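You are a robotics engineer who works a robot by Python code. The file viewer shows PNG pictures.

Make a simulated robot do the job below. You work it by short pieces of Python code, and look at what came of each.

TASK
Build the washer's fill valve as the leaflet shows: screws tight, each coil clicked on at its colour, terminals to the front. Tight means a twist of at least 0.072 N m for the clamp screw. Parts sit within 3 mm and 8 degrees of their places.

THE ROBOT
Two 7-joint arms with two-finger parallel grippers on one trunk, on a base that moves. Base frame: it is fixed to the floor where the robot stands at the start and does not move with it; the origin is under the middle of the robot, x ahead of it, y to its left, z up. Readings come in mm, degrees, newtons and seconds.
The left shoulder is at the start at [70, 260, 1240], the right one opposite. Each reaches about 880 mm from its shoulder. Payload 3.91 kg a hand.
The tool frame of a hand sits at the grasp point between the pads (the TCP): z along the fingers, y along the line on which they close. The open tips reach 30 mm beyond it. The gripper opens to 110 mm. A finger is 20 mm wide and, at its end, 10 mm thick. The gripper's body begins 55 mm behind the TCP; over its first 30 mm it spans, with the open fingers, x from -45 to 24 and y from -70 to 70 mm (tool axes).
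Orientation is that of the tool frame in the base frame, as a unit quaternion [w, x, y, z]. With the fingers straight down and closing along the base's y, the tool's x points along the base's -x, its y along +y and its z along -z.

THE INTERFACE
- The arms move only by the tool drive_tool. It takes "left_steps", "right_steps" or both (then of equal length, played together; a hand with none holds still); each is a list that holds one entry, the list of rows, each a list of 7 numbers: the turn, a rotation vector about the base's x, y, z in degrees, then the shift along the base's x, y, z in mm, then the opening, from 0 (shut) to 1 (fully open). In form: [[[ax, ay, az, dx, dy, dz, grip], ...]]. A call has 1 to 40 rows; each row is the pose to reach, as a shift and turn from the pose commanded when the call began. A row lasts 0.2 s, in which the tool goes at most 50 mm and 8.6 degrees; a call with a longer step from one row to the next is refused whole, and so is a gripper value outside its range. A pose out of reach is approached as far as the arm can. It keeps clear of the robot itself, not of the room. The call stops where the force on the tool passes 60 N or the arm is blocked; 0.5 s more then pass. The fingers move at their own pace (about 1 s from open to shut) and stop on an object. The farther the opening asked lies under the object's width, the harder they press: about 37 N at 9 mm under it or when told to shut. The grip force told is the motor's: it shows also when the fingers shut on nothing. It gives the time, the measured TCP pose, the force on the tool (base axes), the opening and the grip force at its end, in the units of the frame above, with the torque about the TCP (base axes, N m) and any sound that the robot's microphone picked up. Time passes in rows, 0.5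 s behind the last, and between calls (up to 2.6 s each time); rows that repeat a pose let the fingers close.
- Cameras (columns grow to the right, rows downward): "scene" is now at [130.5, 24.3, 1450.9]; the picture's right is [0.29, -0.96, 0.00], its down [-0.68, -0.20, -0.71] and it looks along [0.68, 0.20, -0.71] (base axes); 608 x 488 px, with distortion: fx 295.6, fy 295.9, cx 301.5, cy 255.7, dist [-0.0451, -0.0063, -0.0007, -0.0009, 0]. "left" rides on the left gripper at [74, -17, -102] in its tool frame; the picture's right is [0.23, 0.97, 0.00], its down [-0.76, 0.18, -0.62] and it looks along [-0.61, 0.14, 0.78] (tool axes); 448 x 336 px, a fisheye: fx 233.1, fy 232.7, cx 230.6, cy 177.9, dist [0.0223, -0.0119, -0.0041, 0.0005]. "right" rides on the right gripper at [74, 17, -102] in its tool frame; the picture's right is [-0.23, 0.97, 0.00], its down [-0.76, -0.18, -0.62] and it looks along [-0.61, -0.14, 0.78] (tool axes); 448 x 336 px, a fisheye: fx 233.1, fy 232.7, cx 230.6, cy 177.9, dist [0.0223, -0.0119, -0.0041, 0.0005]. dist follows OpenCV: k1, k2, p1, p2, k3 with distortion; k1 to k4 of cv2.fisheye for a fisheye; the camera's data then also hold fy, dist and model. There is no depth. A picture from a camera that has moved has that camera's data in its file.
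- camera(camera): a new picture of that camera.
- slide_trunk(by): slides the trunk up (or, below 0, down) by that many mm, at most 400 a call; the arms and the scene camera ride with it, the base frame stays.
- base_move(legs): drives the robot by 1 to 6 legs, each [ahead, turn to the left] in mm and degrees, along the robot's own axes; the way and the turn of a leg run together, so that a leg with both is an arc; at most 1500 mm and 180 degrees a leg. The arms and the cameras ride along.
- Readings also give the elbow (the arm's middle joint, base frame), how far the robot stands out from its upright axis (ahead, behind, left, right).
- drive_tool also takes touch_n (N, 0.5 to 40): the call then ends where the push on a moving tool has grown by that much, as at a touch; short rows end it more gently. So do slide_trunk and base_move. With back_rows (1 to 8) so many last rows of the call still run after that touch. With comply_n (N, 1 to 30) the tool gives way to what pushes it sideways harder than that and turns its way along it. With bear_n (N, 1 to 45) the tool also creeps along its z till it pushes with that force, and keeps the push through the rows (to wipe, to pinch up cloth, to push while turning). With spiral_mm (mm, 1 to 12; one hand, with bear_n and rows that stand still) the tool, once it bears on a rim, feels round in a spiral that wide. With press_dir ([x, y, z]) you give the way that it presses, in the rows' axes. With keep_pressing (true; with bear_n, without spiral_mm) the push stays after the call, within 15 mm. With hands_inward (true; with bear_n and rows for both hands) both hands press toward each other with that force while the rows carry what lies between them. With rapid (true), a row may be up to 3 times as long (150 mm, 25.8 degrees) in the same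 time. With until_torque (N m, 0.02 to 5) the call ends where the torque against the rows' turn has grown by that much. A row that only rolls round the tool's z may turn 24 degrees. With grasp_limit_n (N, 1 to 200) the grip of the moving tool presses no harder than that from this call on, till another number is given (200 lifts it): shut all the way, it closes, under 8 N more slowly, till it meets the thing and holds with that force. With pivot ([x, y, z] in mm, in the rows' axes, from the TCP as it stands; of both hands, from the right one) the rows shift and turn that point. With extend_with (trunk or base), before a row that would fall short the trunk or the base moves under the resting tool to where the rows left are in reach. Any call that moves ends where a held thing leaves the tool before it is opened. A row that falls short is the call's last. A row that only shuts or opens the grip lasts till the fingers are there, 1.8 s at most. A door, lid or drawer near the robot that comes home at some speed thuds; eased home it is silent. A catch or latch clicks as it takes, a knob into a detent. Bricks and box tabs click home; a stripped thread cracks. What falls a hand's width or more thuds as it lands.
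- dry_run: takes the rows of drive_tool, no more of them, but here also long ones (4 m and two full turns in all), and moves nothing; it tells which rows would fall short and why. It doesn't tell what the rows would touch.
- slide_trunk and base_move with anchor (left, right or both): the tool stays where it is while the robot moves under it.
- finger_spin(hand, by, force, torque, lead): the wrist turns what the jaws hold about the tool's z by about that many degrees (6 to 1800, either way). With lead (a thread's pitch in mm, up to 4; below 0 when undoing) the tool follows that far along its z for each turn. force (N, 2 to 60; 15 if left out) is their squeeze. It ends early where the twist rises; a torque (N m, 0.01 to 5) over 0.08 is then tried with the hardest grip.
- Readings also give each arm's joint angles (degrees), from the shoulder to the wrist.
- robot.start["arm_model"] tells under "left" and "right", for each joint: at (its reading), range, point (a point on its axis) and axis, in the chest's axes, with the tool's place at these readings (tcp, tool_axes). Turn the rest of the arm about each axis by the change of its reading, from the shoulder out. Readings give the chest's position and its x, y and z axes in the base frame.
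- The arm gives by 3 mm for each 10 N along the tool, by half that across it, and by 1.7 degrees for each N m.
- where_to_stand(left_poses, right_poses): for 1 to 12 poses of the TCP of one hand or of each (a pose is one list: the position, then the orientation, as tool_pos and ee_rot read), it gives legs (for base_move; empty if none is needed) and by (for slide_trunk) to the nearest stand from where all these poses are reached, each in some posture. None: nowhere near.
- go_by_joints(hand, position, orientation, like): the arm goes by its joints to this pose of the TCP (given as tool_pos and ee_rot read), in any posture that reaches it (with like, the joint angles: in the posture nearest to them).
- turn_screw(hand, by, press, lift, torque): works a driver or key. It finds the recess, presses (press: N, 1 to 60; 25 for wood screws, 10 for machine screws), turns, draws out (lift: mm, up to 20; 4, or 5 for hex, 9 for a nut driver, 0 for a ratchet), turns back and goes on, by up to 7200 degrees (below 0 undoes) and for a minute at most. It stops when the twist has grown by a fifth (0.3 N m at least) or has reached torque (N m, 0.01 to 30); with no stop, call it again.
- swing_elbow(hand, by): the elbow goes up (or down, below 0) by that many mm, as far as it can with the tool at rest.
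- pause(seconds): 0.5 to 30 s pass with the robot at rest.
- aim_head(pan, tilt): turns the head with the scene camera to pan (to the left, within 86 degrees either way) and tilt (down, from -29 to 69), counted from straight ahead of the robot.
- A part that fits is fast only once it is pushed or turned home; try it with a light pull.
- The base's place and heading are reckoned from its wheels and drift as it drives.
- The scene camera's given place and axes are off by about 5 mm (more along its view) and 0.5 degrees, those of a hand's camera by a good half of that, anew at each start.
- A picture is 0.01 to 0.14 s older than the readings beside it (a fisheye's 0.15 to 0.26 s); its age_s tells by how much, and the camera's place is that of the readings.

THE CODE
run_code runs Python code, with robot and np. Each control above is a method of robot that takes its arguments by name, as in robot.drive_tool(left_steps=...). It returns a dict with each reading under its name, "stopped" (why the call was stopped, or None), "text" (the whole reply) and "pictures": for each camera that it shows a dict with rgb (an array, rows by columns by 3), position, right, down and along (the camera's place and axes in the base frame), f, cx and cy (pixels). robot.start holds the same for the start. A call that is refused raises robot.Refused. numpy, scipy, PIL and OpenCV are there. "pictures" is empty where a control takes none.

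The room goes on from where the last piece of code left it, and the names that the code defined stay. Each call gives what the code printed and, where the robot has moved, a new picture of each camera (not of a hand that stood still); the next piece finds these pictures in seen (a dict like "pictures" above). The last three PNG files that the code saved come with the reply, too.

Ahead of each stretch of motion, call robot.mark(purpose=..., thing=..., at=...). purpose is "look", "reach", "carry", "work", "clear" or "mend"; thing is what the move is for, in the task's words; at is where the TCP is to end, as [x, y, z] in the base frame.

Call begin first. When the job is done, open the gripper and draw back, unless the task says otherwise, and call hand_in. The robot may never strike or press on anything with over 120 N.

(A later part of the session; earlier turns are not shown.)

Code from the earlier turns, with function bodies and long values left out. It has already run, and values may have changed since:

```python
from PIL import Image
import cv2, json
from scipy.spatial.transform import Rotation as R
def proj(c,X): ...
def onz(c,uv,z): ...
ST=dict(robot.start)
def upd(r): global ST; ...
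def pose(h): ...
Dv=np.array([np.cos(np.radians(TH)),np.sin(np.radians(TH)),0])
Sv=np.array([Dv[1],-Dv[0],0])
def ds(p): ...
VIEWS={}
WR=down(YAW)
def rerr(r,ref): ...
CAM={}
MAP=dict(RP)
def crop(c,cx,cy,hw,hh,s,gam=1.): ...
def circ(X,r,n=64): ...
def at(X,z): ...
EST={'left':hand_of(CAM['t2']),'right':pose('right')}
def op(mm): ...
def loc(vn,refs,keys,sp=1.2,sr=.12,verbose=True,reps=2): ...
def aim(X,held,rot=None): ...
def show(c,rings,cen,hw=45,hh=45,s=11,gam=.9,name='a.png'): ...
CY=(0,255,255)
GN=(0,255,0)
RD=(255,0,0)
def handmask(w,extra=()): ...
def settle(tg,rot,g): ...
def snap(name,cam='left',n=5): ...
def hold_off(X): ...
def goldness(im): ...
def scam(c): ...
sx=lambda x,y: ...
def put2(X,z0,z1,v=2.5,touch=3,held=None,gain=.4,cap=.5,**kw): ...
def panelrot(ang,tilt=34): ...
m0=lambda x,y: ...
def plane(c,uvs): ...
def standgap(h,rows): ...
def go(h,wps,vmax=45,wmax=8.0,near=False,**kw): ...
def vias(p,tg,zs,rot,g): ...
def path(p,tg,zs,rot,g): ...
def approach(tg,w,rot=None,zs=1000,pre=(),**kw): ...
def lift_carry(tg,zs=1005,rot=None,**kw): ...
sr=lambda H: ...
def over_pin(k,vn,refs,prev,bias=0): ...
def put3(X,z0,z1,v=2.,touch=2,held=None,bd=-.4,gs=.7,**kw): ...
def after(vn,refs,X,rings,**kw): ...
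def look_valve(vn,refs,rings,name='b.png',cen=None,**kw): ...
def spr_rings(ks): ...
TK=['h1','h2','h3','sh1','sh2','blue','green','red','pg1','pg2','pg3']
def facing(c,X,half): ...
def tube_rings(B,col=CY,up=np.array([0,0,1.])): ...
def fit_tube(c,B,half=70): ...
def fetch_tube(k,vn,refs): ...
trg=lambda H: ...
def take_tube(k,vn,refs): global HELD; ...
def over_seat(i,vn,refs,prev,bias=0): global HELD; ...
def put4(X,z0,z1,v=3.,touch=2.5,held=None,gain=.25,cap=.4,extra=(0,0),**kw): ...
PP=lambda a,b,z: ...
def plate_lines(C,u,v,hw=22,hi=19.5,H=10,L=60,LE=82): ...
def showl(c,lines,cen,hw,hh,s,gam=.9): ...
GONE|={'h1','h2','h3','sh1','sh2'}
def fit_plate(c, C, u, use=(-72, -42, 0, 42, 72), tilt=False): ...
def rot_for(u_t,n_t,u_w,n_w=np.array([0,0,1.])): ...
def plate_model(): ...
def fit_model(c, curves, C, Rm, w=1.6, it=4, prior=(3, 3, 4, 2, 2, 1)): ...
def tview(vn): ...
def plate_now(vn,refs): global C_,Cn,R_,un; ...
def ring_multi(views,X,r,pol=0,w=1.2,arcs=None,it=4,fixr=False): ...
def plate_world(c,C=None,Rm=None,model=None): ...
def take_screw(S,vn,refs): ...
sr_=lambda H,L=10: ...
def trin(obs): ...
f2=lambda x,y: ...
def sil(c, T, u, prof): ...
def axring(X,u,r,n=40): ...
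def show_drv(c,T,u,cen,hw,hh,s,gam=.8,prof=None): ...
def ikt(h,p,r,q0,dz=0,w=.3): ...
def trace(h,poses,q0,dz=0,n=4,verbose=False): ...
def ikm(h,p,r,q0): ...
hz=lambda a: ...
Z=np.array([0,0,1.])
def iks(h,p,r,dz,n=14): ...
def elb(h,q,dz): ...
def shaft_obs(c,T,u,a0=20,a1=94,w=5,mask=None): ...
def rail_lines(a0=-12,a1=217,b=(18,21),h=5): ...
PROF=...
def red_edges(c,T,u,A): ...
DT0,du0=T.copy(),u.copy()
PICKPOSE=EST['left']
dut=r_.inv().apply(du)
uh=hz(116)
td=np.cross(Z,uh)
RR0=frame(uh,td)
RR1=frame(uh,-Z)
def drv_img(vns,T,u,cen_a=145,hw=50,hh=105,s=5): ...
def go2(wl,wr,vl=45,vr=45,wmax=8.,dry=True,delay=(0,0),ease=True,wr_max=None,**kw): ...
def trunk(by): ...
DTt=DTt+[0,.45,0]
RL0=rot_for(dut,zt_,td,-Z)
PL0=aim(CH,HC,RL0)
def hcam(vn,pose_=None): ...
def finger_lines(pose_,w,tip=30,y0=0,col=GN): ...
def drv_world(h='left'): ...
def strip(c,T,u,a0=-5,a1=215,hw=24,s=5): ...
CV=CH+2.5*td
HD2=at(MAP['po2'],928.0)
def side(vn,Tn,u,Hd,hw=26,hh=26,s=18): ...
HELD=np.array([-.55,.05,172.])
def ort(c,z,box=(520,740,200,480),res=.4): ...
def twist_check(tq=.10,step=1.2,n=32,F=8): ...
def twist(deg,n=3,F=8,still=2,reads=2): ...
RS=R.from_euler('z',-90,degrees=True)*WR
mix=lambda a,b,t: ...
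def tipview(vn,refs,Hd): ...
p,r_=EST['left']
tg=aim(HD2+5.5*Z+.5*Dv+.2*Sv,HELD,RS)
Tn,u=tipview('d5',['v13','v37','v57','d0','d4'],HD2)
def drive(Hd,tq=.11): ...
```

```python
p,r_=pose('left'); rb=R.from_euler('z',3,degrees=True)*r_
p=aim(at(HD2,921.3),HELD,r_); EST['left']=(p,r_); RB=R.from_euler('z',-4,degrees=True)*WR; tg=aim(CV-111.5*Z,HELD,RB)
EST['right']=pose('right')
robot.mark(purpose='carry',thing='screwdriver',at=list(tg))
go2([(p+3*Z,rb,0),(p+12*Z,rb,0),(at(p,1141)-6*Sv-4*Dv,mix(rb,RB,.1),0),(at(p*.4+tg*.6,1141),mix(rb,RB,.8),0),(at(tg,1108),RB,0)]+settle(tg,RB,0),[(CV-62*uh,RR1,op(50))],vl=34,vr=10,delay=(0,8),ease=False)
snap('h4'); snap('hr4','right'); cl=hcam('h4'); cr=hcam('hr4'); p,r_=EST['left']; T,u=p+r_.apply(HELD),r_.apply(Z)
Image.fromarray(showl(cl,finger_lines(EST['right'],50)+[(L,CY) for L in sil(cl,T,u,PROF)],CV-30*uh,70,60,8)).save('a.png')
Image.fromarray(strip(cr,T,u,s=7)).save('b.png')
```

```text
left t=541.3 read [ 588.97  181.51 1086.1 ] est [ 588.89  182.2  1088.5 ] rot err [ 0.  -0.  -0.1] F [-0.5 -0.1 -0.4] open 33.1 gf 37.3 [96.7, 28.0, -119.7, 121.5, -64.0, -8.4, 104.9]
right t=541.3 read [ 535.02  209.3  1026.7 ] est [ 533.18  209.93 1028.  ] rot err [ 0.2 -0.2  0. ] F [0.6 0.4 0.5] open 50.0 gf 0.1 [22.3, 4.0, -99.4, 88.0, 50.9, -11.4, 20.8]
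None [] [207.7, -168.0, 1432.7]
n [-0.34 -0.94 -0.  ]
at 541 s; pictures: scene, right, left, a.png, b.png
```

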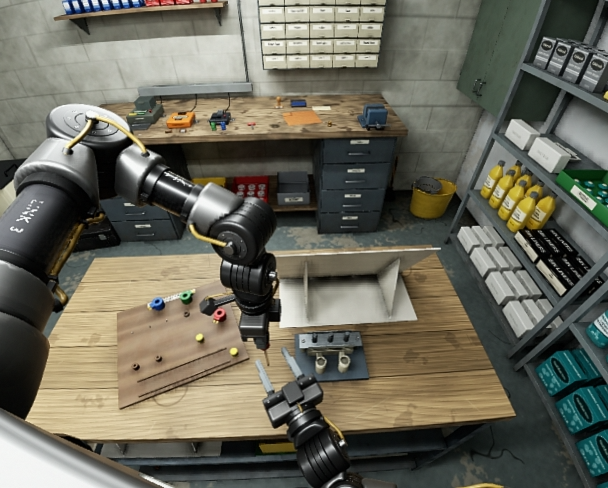

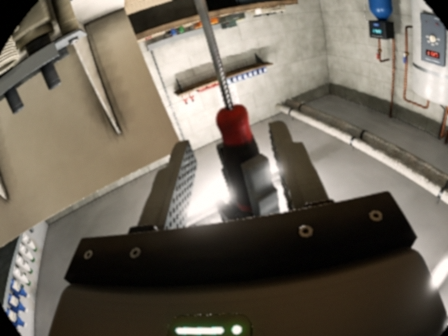

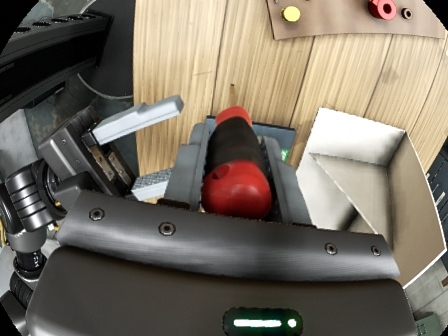

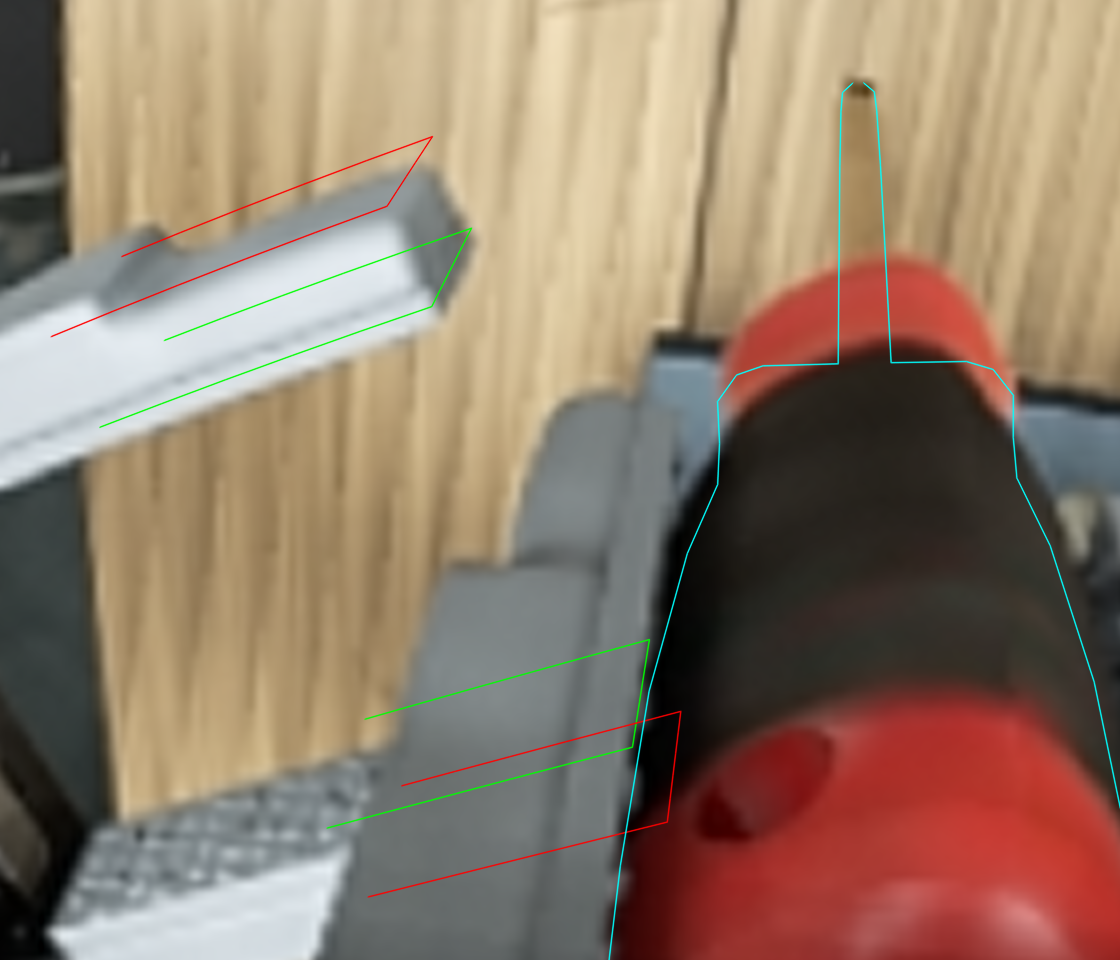

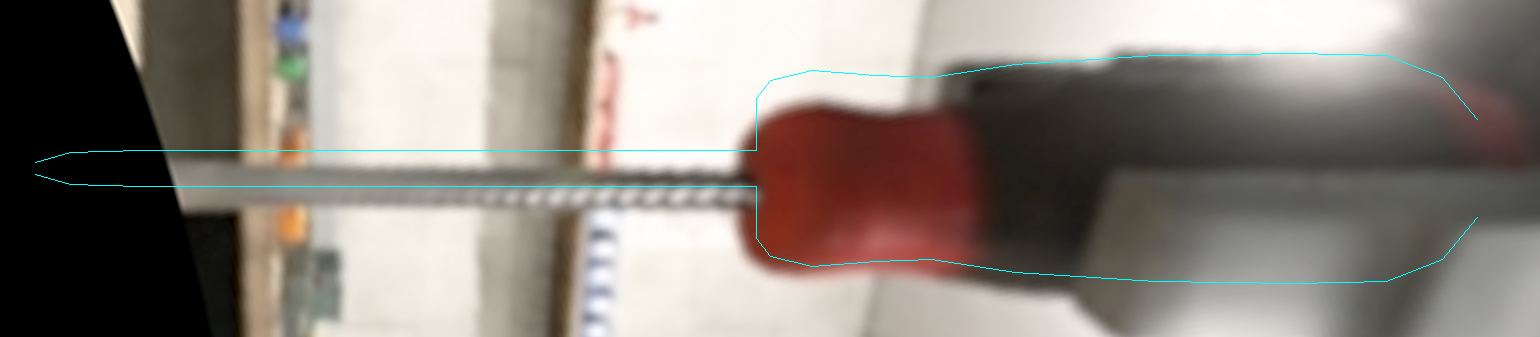

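```python
p,r_=EST['right']; EST['right']=(p-1.6*td,r_); PR=CV-16*uh
robot.mark(purpose='reach',thing='screwdriver',at=list(PR))
go('right',[(PR-25*uh,RR1,op(46)),(PR-6*uh,RR1,op(42)),(PR-uh,RR1,op(42)),(PR,RR1,op(42)),(PR,RR1,0)],vmax=16,ease=False,dry=True)
print(ST['left_force'],ST['left_ft_torque'],ST['left_opening'])
snap('h5'); snap('hr5','right')
Image.fromarray(np.vstack([np.hstack([crop(VIEWS[v_],235,130,60,50,6,.8)[0] for v_ in('h3','h5')]),np.hstack([crop(VIEWS[v_],225,140,60,50,6,.7)[0] for v_ in('hr3','hr5')])])).save('a.png')
```

```text
right t=543.2 read [ 575.39  187.16 1027.6 ] est [ 574.52  189.77 1028.  ] rot [-54.9  88.1  87.9] F [-0.3 -0.8 -0.6] T [-0.03, 0.0, 0.02] open 23.4 gf 36.7 stop: 
[0.6, 0.5, -1.1] [-0.01, 0.0, 0.0] 33.1
at 543 s; pictures: scene, right, a.png
```

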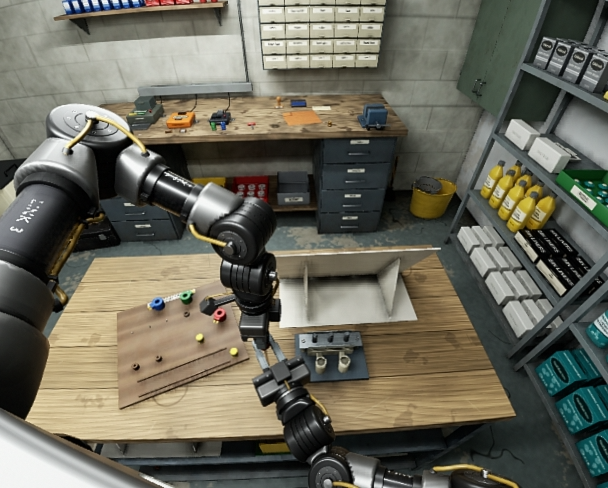

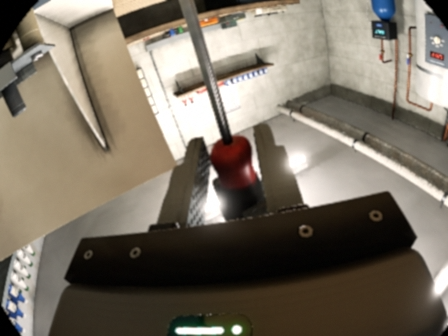

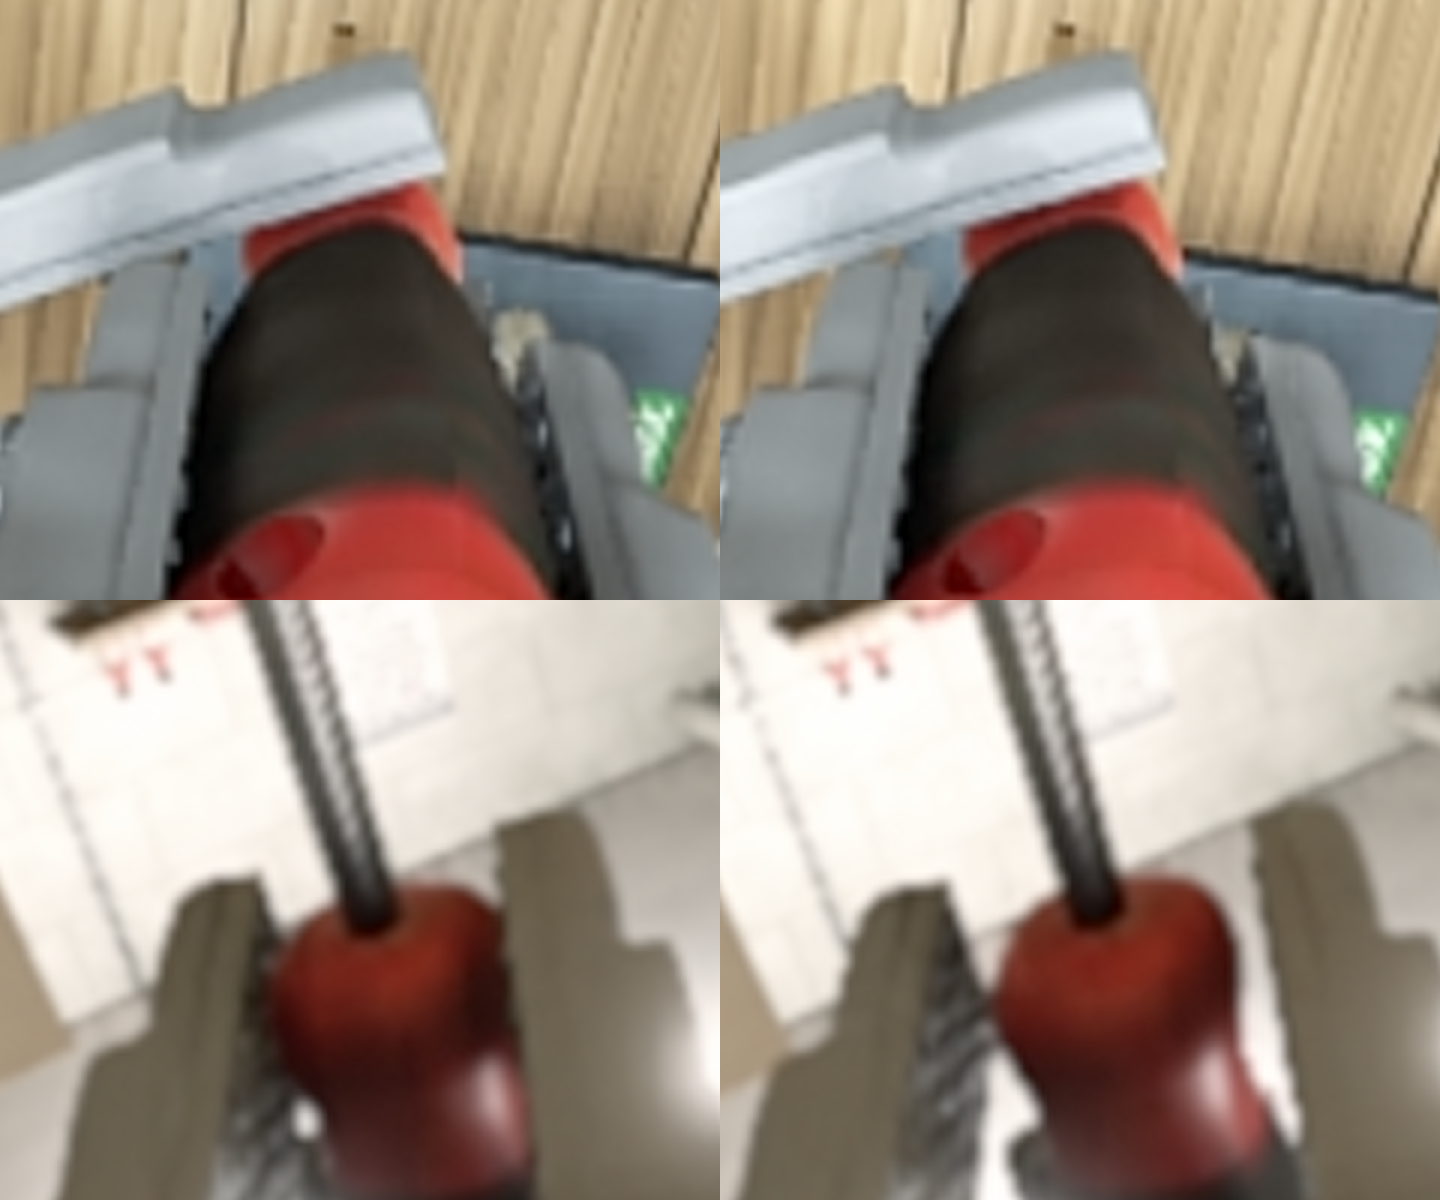

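```python
EST['right']=(CV-15.5*uh,EST['right'][1]); PR=EST['right'][0].copy()
p,r_=EST['left']; robot.mark(purpose='reach',thing='screwdriver',at=list(PL0))
top=at(PL0,1169)
go2([(p,r_,op(50)),(p+[0,0,10],r_,op(50)),(at(p,1160),r_,op(50)),(at(p*.85+top*.15,1171),mix(r_,RL0,.15),op(50)),(top,RL0,op(50)),(at(PL0,1135),RL0,op(50)),(PL0+38*Z,RL0,op(50)),(PL0+30*Z,RL0,op(50)),(PL0+28*Z,RL0,op(50))],[(PR,RR0,0)],vl=26,wmax=5,delay=(0,5),wr_max=13,ease=False)
snap('h6'); snap('hr6','right'); cl=hcam('h6'); T,u=CV+111.5*td,td
Image.fromarray(showl(cl,finger_lines(EST['right'],23.4)+[(L,CY) for L in sil(cl,T,u,PROF)],CV-35*td,70,90,6)).save('a.png')
Image.fromarray(np.vstack([strip(hcam('hr6'),T,u,s=7),strip(cl,T,u,s=7)])).save('b.png')
```

```text
left t=547.5 read [ 612.35  230.06 1080.2 ] est [ 612.06  231.64 1083.09] rot err [ 0.2  0.1 -0.1] F [-0.8  0.1 -0.3] open 49.7 gf 0.1 [95.4, 19.9, -118.0, 109.1, -65.8, -1.7, 132.4]
right t=547.5 read [ 575.2   186.86 1027.5 ] est [ 574.97  189.55 1028.  ] rot err [ 0.1  0.3 -0. ] F [-0.3 -0.  -1.1] open 23.3 gf 36.9 [11.7, -2.5, -75.2, 81.7, 29.5, -2.7, 100.7]
None [] [207.4, -167.9, 1432.7]
n [ 0.14 -0.07  0.99]
n [ 0.89 -0.44  0.12]
at 548 s; pictures: scene, right, left, a.png, b.png
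```

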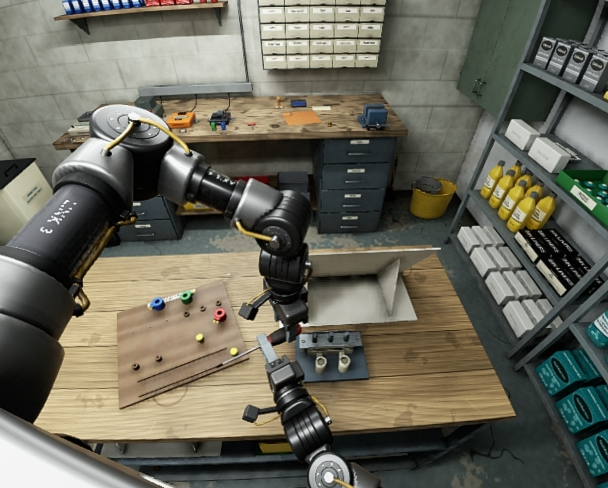

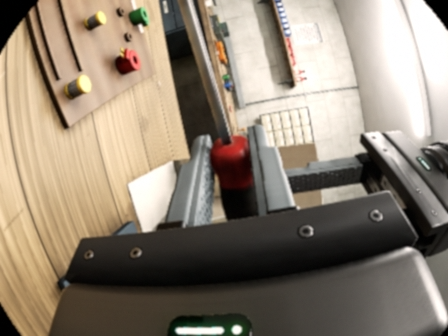

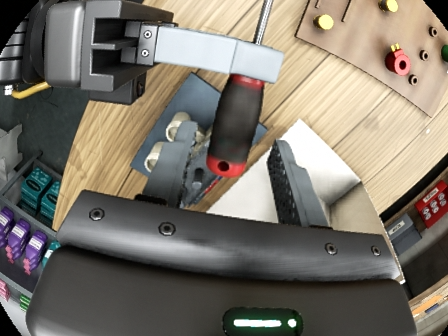

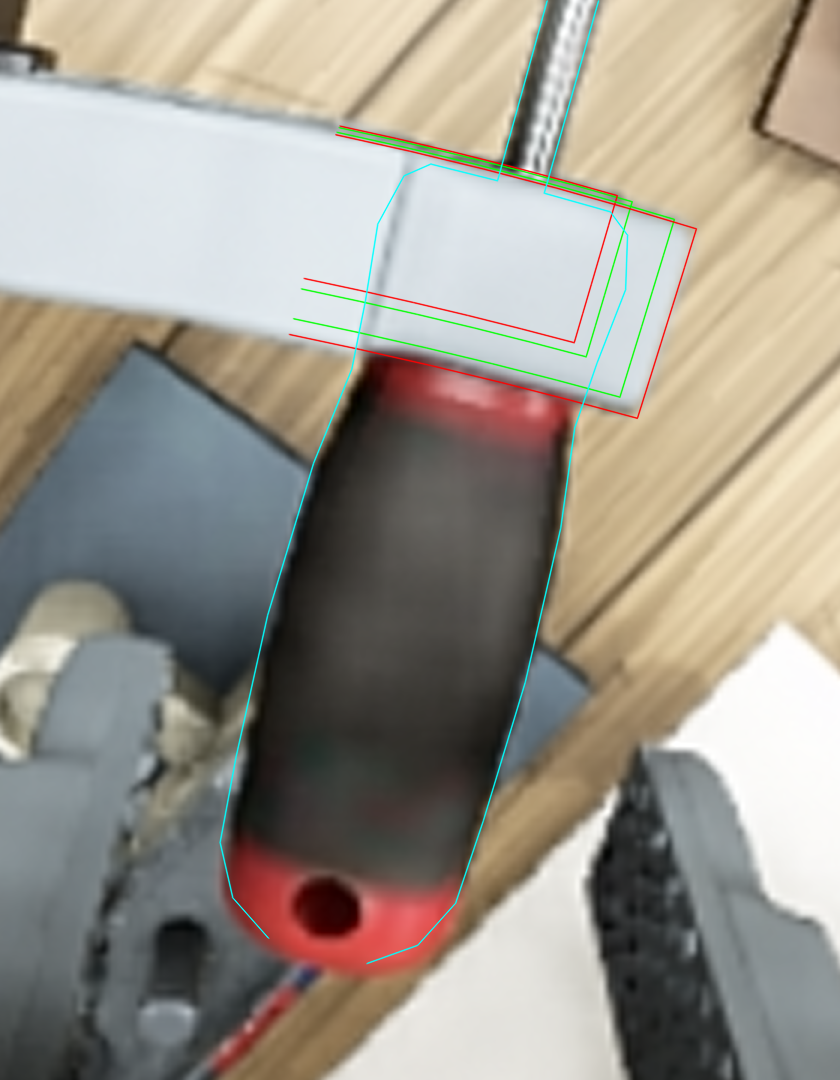

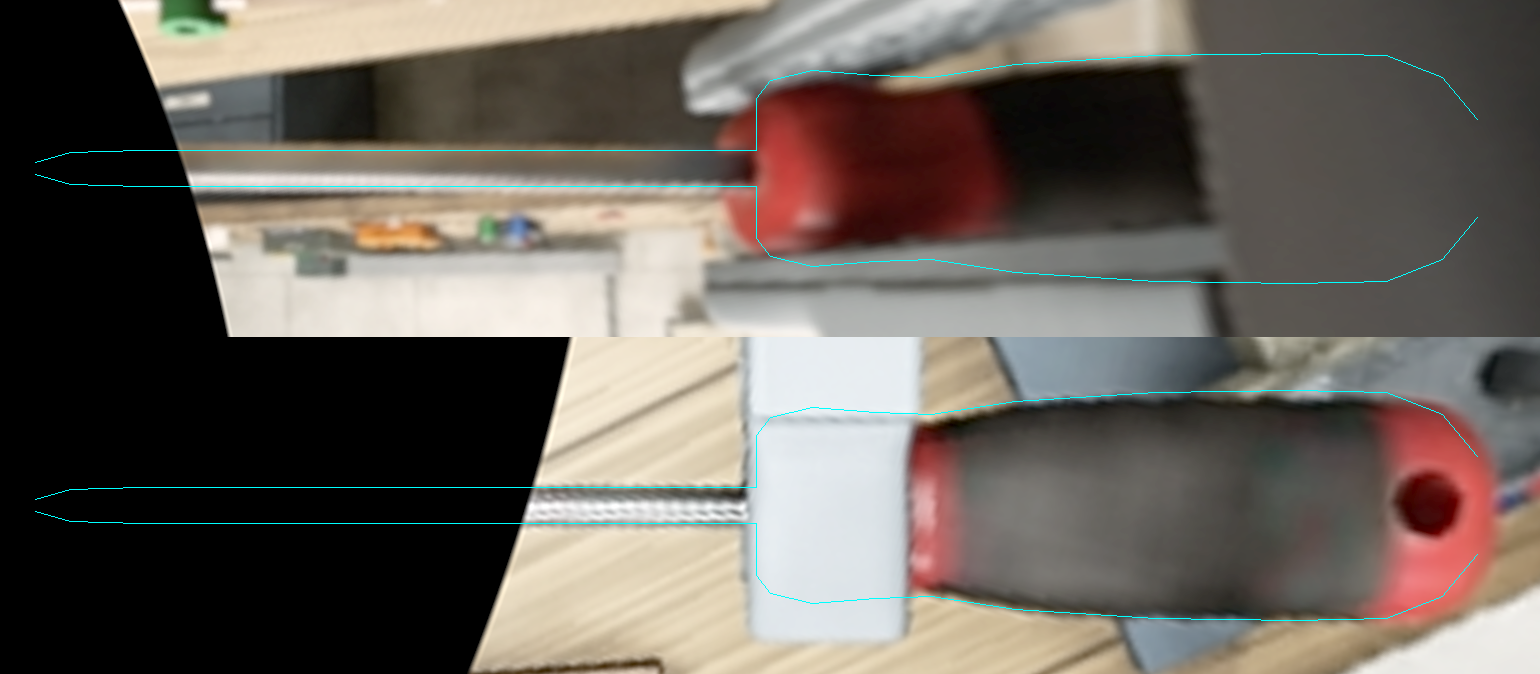

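```python
tg=PL0-1.6*Z+.3*uh+.4*td
go('left',[(tg+12*Z,RL0,op(46)),(tg+3*Z,RL0,op(44)),(tg,RL0,op(44)),(tg,RL0,0)],vmax=14,ease=False)
print(ST['right_force'],ST['right_ft_torque'])
snap('h7'); Image.fromarray(np.vstack([strip(tview(v_),DTt,dut,s=7) for v_ in('h1','h7')])).save('b.png')
```

```text
left t=549.8 read [ 612.98  230.87 1050.8 ] est [ 612.15  231.15 1053.49] rot [ 3.  -0.5 26. ] F [ 2.2  0.3 -0.8] T [0.02, -0.01, 0.0] open 32.5 gf 36.7 stop: 
[-1.7, -1.6, -0.2] [0.06, -0.04, -0.07]
n [ 0.4  -0.91 -0.15]
n [ 0.4  -0.91 -0.15]
at 550 s; pictures: scene, left, b.png
```

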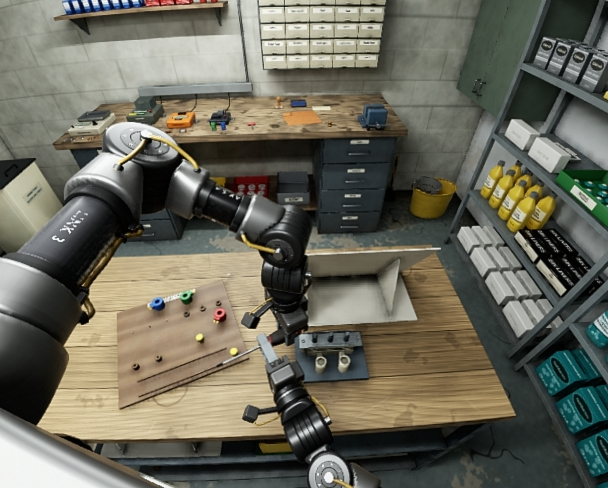

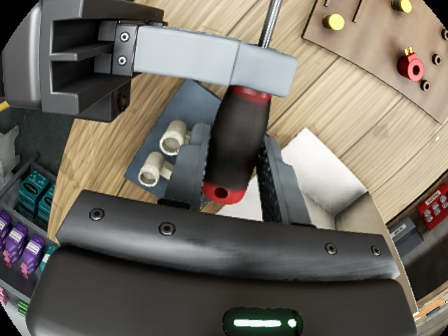

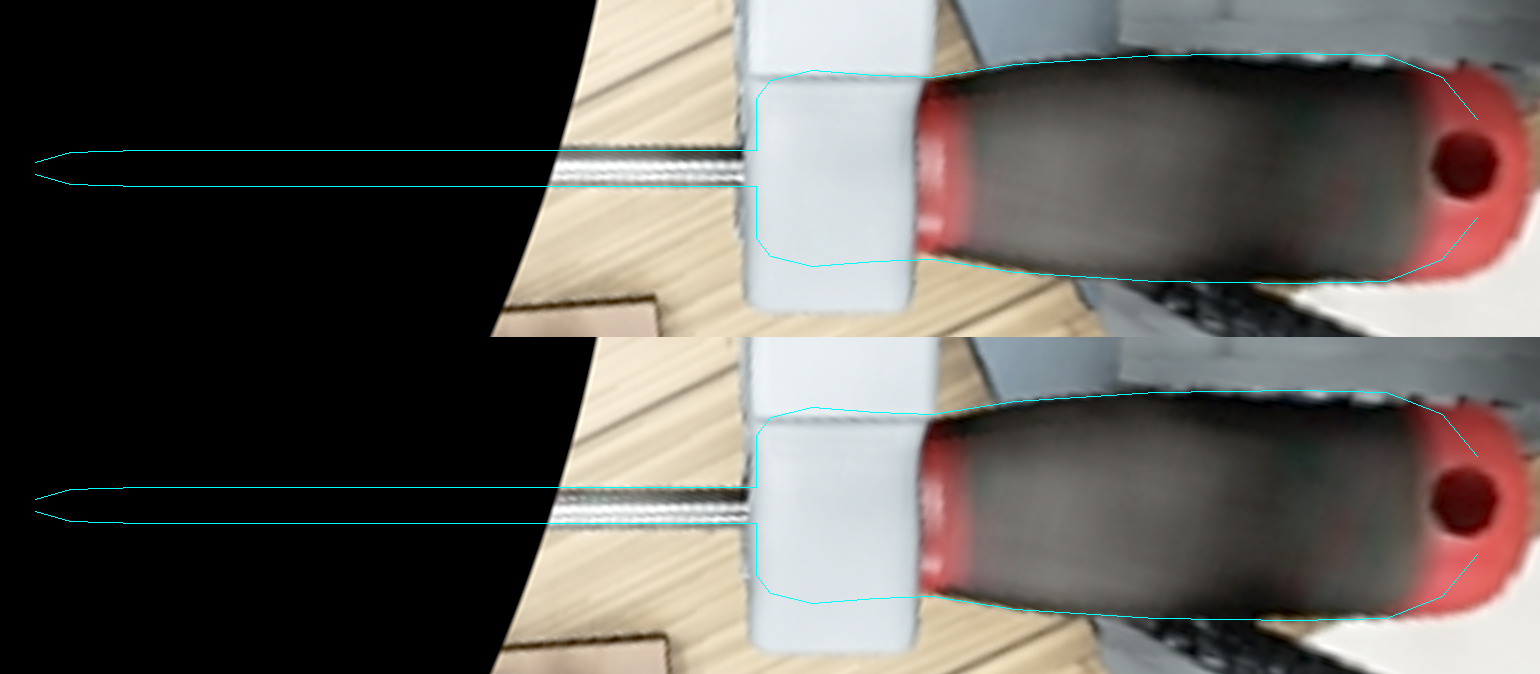

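```python
p,r_=EST['left']; pr_,rr_=EST['right']; PP_,RP_=PICKPOSE
robot.mark(purpose='carry',thing='screwdriver',at=list(PP_))
go2([(p+5*Z+10*td,r_,0),(at(PP_*.85+p*.15,1040),RP_,0),(at(PP_,1015),RP_,0)],[(pr_,rr_,op(52)),(pr_-60*uh,rr_,op(52)),(pr_-190*uh+55*Z,rr_,op(52))],vl=36,vr=30,delay=(4,0))
trunk(-76)
snap('t39'); VIEWS['t39']['extra']=[np.r_[axring(DTt-208*dut,dut,19),axring(DTt-100*dut,dut,16)],np.r_[axring(DTt-103*dut,dut,4),axring(DTt-20*dut,dut,4)]]
c=loc('t39',['t22','t34','t36','t32'],[k for k in TK if k not in GONE]); print(ds(EST['left'][0]-PP_))
Image.fromarray(showl(c,[(L,GN) for L in sil(c,DT0,du0,PROF)],DT0-145*du0,60,110,5)).save('a.png')
```

```text
left t=553.3 read [ 625.82   11.5  1011.9 ] est [ 626.49   12.21 1015.  ] rot err [ 0.3  0.2 -0.1] F [ 0.4 -0.7 -1.4] open 32.5 gf 36.6 [88.5, 53.9, -125.1, 114.6, -56.9, -15.4, 96.9]
right t=553.3 read [ 404.89  271.57 1083.2 ] est [ 404.2   272.84 1083.  ] rot err [-0.   0.  -0.2] F [ 0.1 -0.7  0.3] open 52.2 gf 0.1 [-3.3, 19.7, -81.4, 119.3, 37.4, -7.1, 84.0]
None [] [207.4, -168.0, 1432.7]
left [624.51  11.26 935.6 ] [626.49  12.21 939.2 ]
right [ 405.02  269.78 1008.3 ] [ 404.2   272.84 1007.2 ]
dz -75.79999999999995 None 554.9
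t39 dpos [-1.81  0.32 -1.13] drot [ 0.08  0.11 -0.11] sd [0.35 0.47 0.23] patches [50, 52, 48] res {}
   hand [625.7   11.99 936.46] [ 0.03  0.22 21.51] est was [626.49  12.21 939.2 ] read [624.51  11.26 935.6 ]
[-0.79 -0.22 29.21]
at 555 s; pictures: scene, right, left, a.png
```

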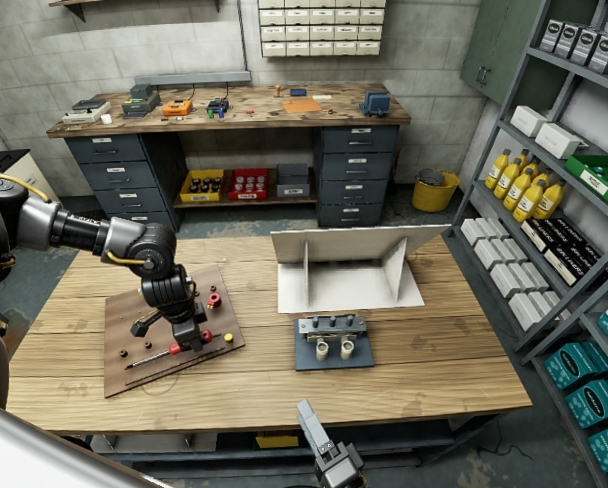

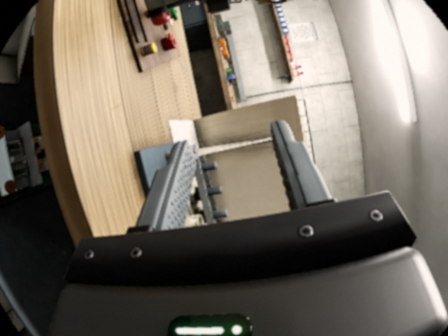

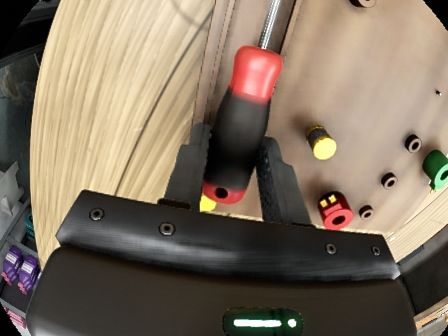

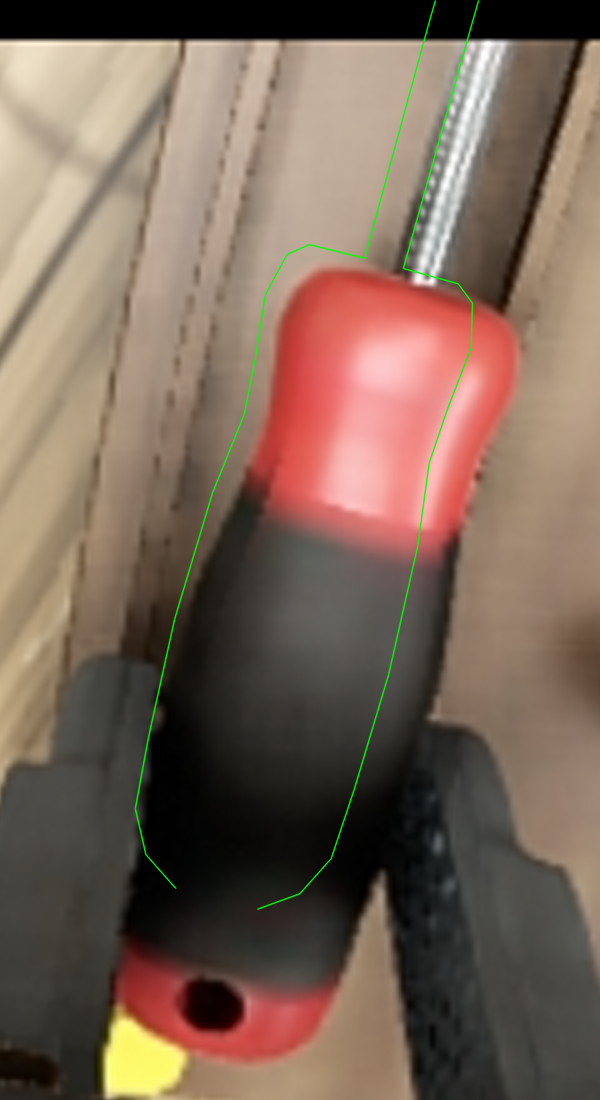

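```python
go('left',[(PP_+5*Z,RP_,0),(PP_-1.5*Z,RP_,0)],vmax=5,touch_n=2.5,ease=False)
snap('t40'); VIEWS['t40']['extra']=VIEWS['t39']['extra']; c=loc('t40',['t22','t34','t36','t39'],[k for k in TK if k not in GONE]); print(ds(EST['left'][0]-PP_))
ims=[]
for k in('green','blue','red'):
    L=[]
    for vn in CAM:
        if vn[0]!='t' or not vn[1:].isdigit(): continue
        c=CAM[vn]; u=proj(c,MAP[k]); dist=np.linalg.norm(MAP[k]-c['position']); hm=handmask(VIEWS[vn].get('open',110))
        uu=proj(c,circ(MAP[k],20,12)).round().astype(int)
        if uu.min()>2 and uu[:,0].max()<445 and uu[:,1].max()<333 and not hm[uu[:,1],uu[:,0]].any(): L.append((round(dist),vn,round(np.degrees(np.arccos((c['position']-MAP[k])[2]/dist)))))
    L.sort(); print(k,ds(MAP[k]),L); row=[]
    for dist,vn,a in L[:5]:
        im=np.ascontiguousarray(show(CAM[vn],[],MAP[k]-8*Z,hw=44,hh=44,s=3.5,gam=.8,name=None)); cv2.putText(im,vn+' %d'%a,(5,20),0,.7,(0,255,0),2); row.append(im)
    ims.append(np.hstack(row))
Image.fromarray(np.vstack(ims)).save('a.png')
```

```text
left t=557.1 read [626.85  10.64 906.9 ] est [626.85  10.64 906.9 ] rot [ 0.2  0.3 21.2] F [-0.3  0.2  0.1] T [0.01, -0.01, -0.01] open 32.5 gf 36.7 stop: stopped in row 7 (left hand): the force on the tool changed by as much as w
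t40 dpos [-1.12  0.32 -0.11] drot [ 0.03  0.01 -0.04] sd [0.28 0.41 0.18] patches [44, 45, 45, 45] res {}
   hand [626.16  12.37 907.08] [ 0.19  0.22 21.52] est was [626.85  10.64 906.9 ] read [626.85  10.64 906.9 ]
[-0.33  0.16 -0.17]
green [838.99 -90.25 893.09] [(133, 't13', 25), (143, 't17', 39), (155, 't11', 38), (160, 't12', 21), (169, 't16', 32), (183, 't10', 32), (238, 't9', 21), (377, 't1', 53), (526, 't0', 39)]
blue [ 818.98 -172.92  893.09] [(181, 't29', 53), (204, 't28', 47), (263, 't31', 63), (269, 't30', 60), (284, 't21', 67), (298, 't20', 61), (334, 't1', 47), (503, 't0', 36)]
red [769.34  28.5  893.09] [(151, 't19', 41), (154, 't15', 38), (174, 't18', 34), (178, 't23', 45), (208, 't22', 37), (227, 't24', 42), (249, 't9', 27)]
at 557 s; pictures: scene, left, a.png
```

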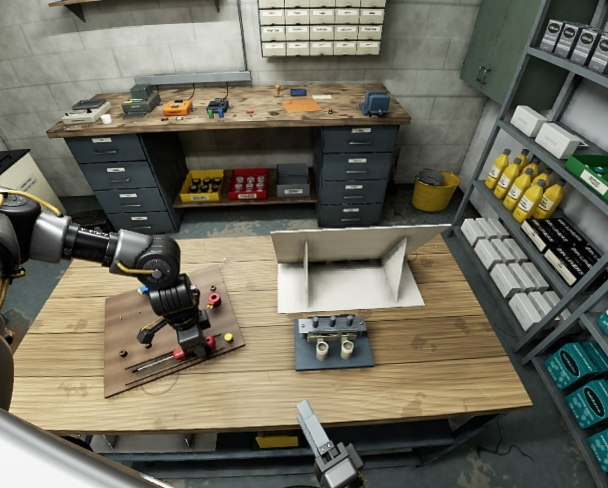

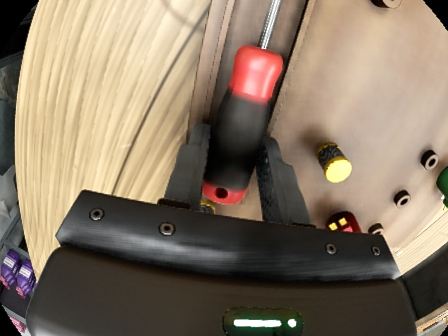

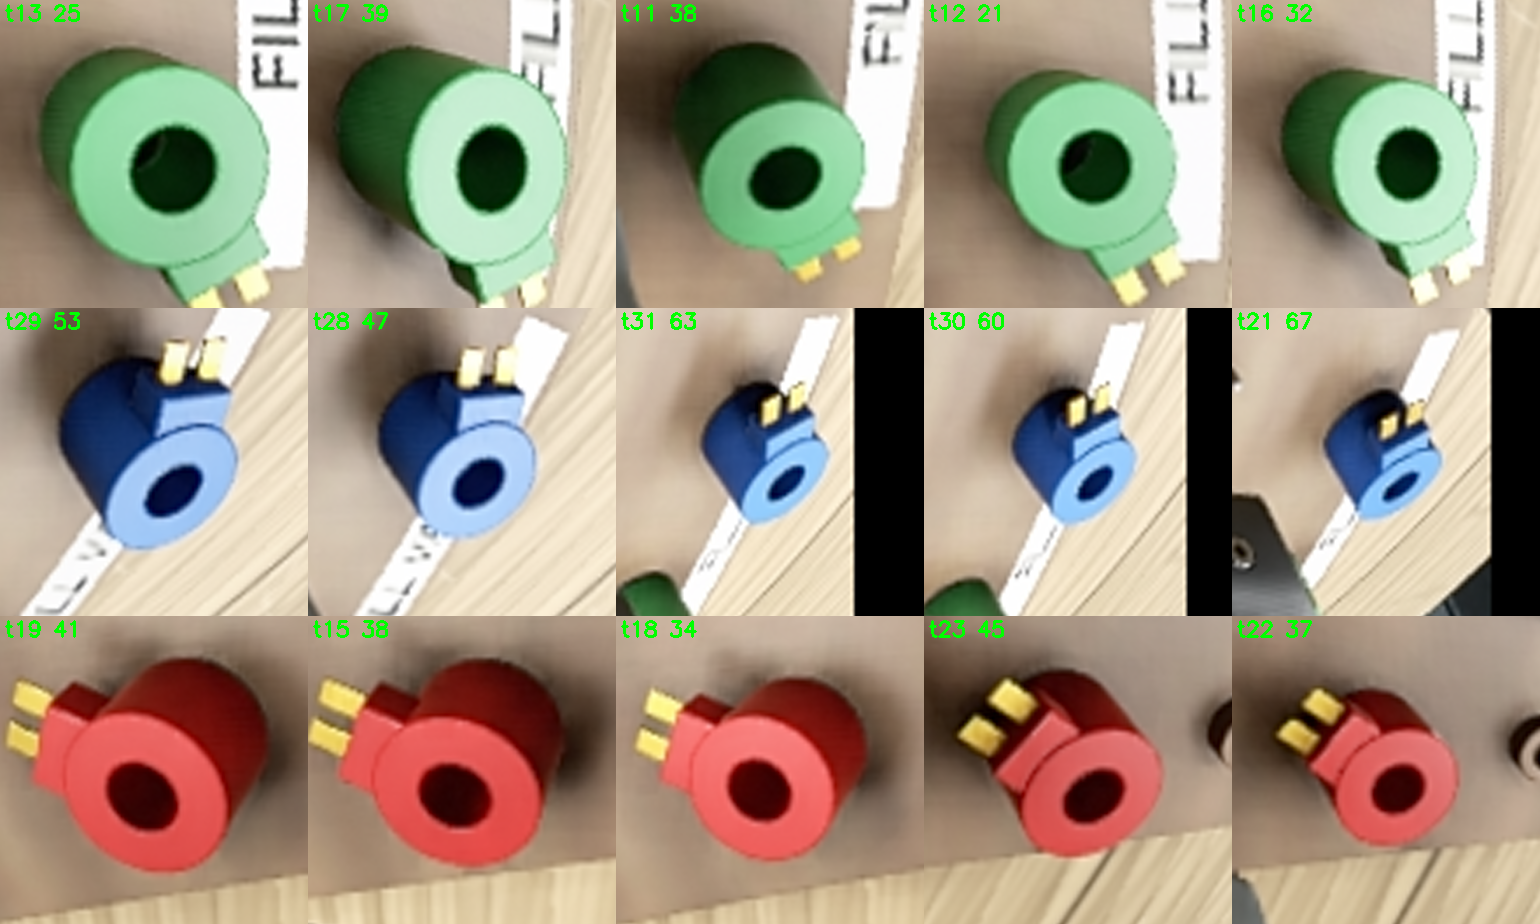

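```python
from scipy.ndimage import label
CV_={'green':['t13','t12','t16','t11','t10','t9','t24'],'blue':['t29','t28','t31','t30','t26','t32'],'red':['t19','t15','t18','t23','t22','t24','t9']}
hd=lambda a:np.cos(np.radians(a))*Dv-np.sin(np.radians(a))*Sv     # CCW angle from +d
ang_of=lambda v:np.degrees(np.arctan2(-ds(v)[1],ds(v)[0]))
def tabs(c,X):
    u=proj(c,circ(X-8*Z,36,24)); x0,y0=np.maximum(u.min(0).astype(int),0); x1,y1=u.max(0).astype(int)+1; im=c['rgbf'][y0:y1,x0:x1]
    m=(im[...,0]-im[...,2]>62)&(im[...,1]-im[...,2]>48)&(im[...,0]>140)&(im[...,1]>.66*im[...,0])
    lb,n=label(m); out=[]
    for i in range(1,n+1):
        yy,xx=np.nonzero(lb==i)
        if len(yy)>=8:
            uv=np.array([xx.mean()+x0,yy.mean()+y0]); r=np.linalg.norm((onz(c,uv,X[2]-8)-X)[:2])
            if 20<r<32: out.append((len(yy),uv))
    out.sort(key=lambda t:-t[0]); return [o[1] for o in out[:2]]
ANG={}
for k,vs_ in CV_.items():
    X,rr,e=ring_multi(vs_,MAP[k],7,1,w=1.3); X2,r2,e2=ring_multi(vs_,X,16,0,w=1.2,arcs=lambda c:facing(c,X,60)); print(k,'bore',ds(X),round(rr,2),round(e,2),'outer',ds(X2),round(r2,2))
    ob=[(CAM[vn],np.mean(t,0)) for vn in vs_ for t in [tabs(CAM[vn],X)] if len(t)==2]
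    Tm,e=trin(ob); ANG[k]=ang_of(Tm-X); MAP[k+'c']=X; print('  tabs',ds(Tm-X),np.linalg.norm((Tm-X)[:2]),ANG[k],len(ob),np.abs(e).max())
def coil_lines(X,a,bx=22,bw=9.5,bt=2,bb=14,tz=8,tx=30,up=Z):
    e1=hd(a); e1=e1-up*(e1@up); e2=np.cross(up,e1); Pq=lambda x,y,z:X+x*e1+y*e2-z*up; poly=lambda L:np.concatenate([np.linspace(Pq(*p),Pq(*q),5) for p,q in zip(L,L[1:])])
    return [(axring(X,up,16),CY),(axring(X,up,7),CY),(axring(X-27.4*up,up,16),GN),(poly([(13,-bw,bt),(bx,-bw,bt),(bx,bw,bt),(13,bw,bt)]),CY),(poly([(bx,-bw,bt),(bx,-bw,bb),(bx,bw,bb),(bx,bw,bt)]),GN)]+[(poly([(bx,y-2.6,tz),(tx,y-2.6,tz),(tx,y+2.6,tz),(bx,y+2.6,tz)]),RD) for y in(-4.5,4.5)]
Image.fromarray(np.vstack([np.hstack([showl(CAM[vn],coil_lines(MAP[k+'c'],ANG[k]),MAP[k+'c']+6*hd(ANG[k])-8*Z,50,50,5,.8) for k,vn in L]) for L in([('green','t12'),('blue','t29'),('red','t19')],[('green','t16'),('blue','t26'),('red','t23')])])).save('a.png')
```

```text
green bore [839.18 -90.23 893.04] 7.24 0.09 outer [838.85 -90.28 893.16] 16.14
  tabs [21.24 18.79 -5.15] 28.361470541874635 -41.50168200730015 5 1.2
blue bore [ 819.26 -172.76  892.98] 7.1 0.15 outer [ 818.7  -172.42  892.91] 15.76
  tabs [-17.39 -19.32  -6.95] 25.99724082772331 131.98540329397918 6 1.6
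red bore [769.2   28.79 892.89] 7.18 0.12 outer [769.41  28.66 892.99] 16.26
  tabs [-26.87  -8.88  -5.86] 28.303389299411965 161.71720375284647 7 0.4
at 557 s; pictures: a.png
```

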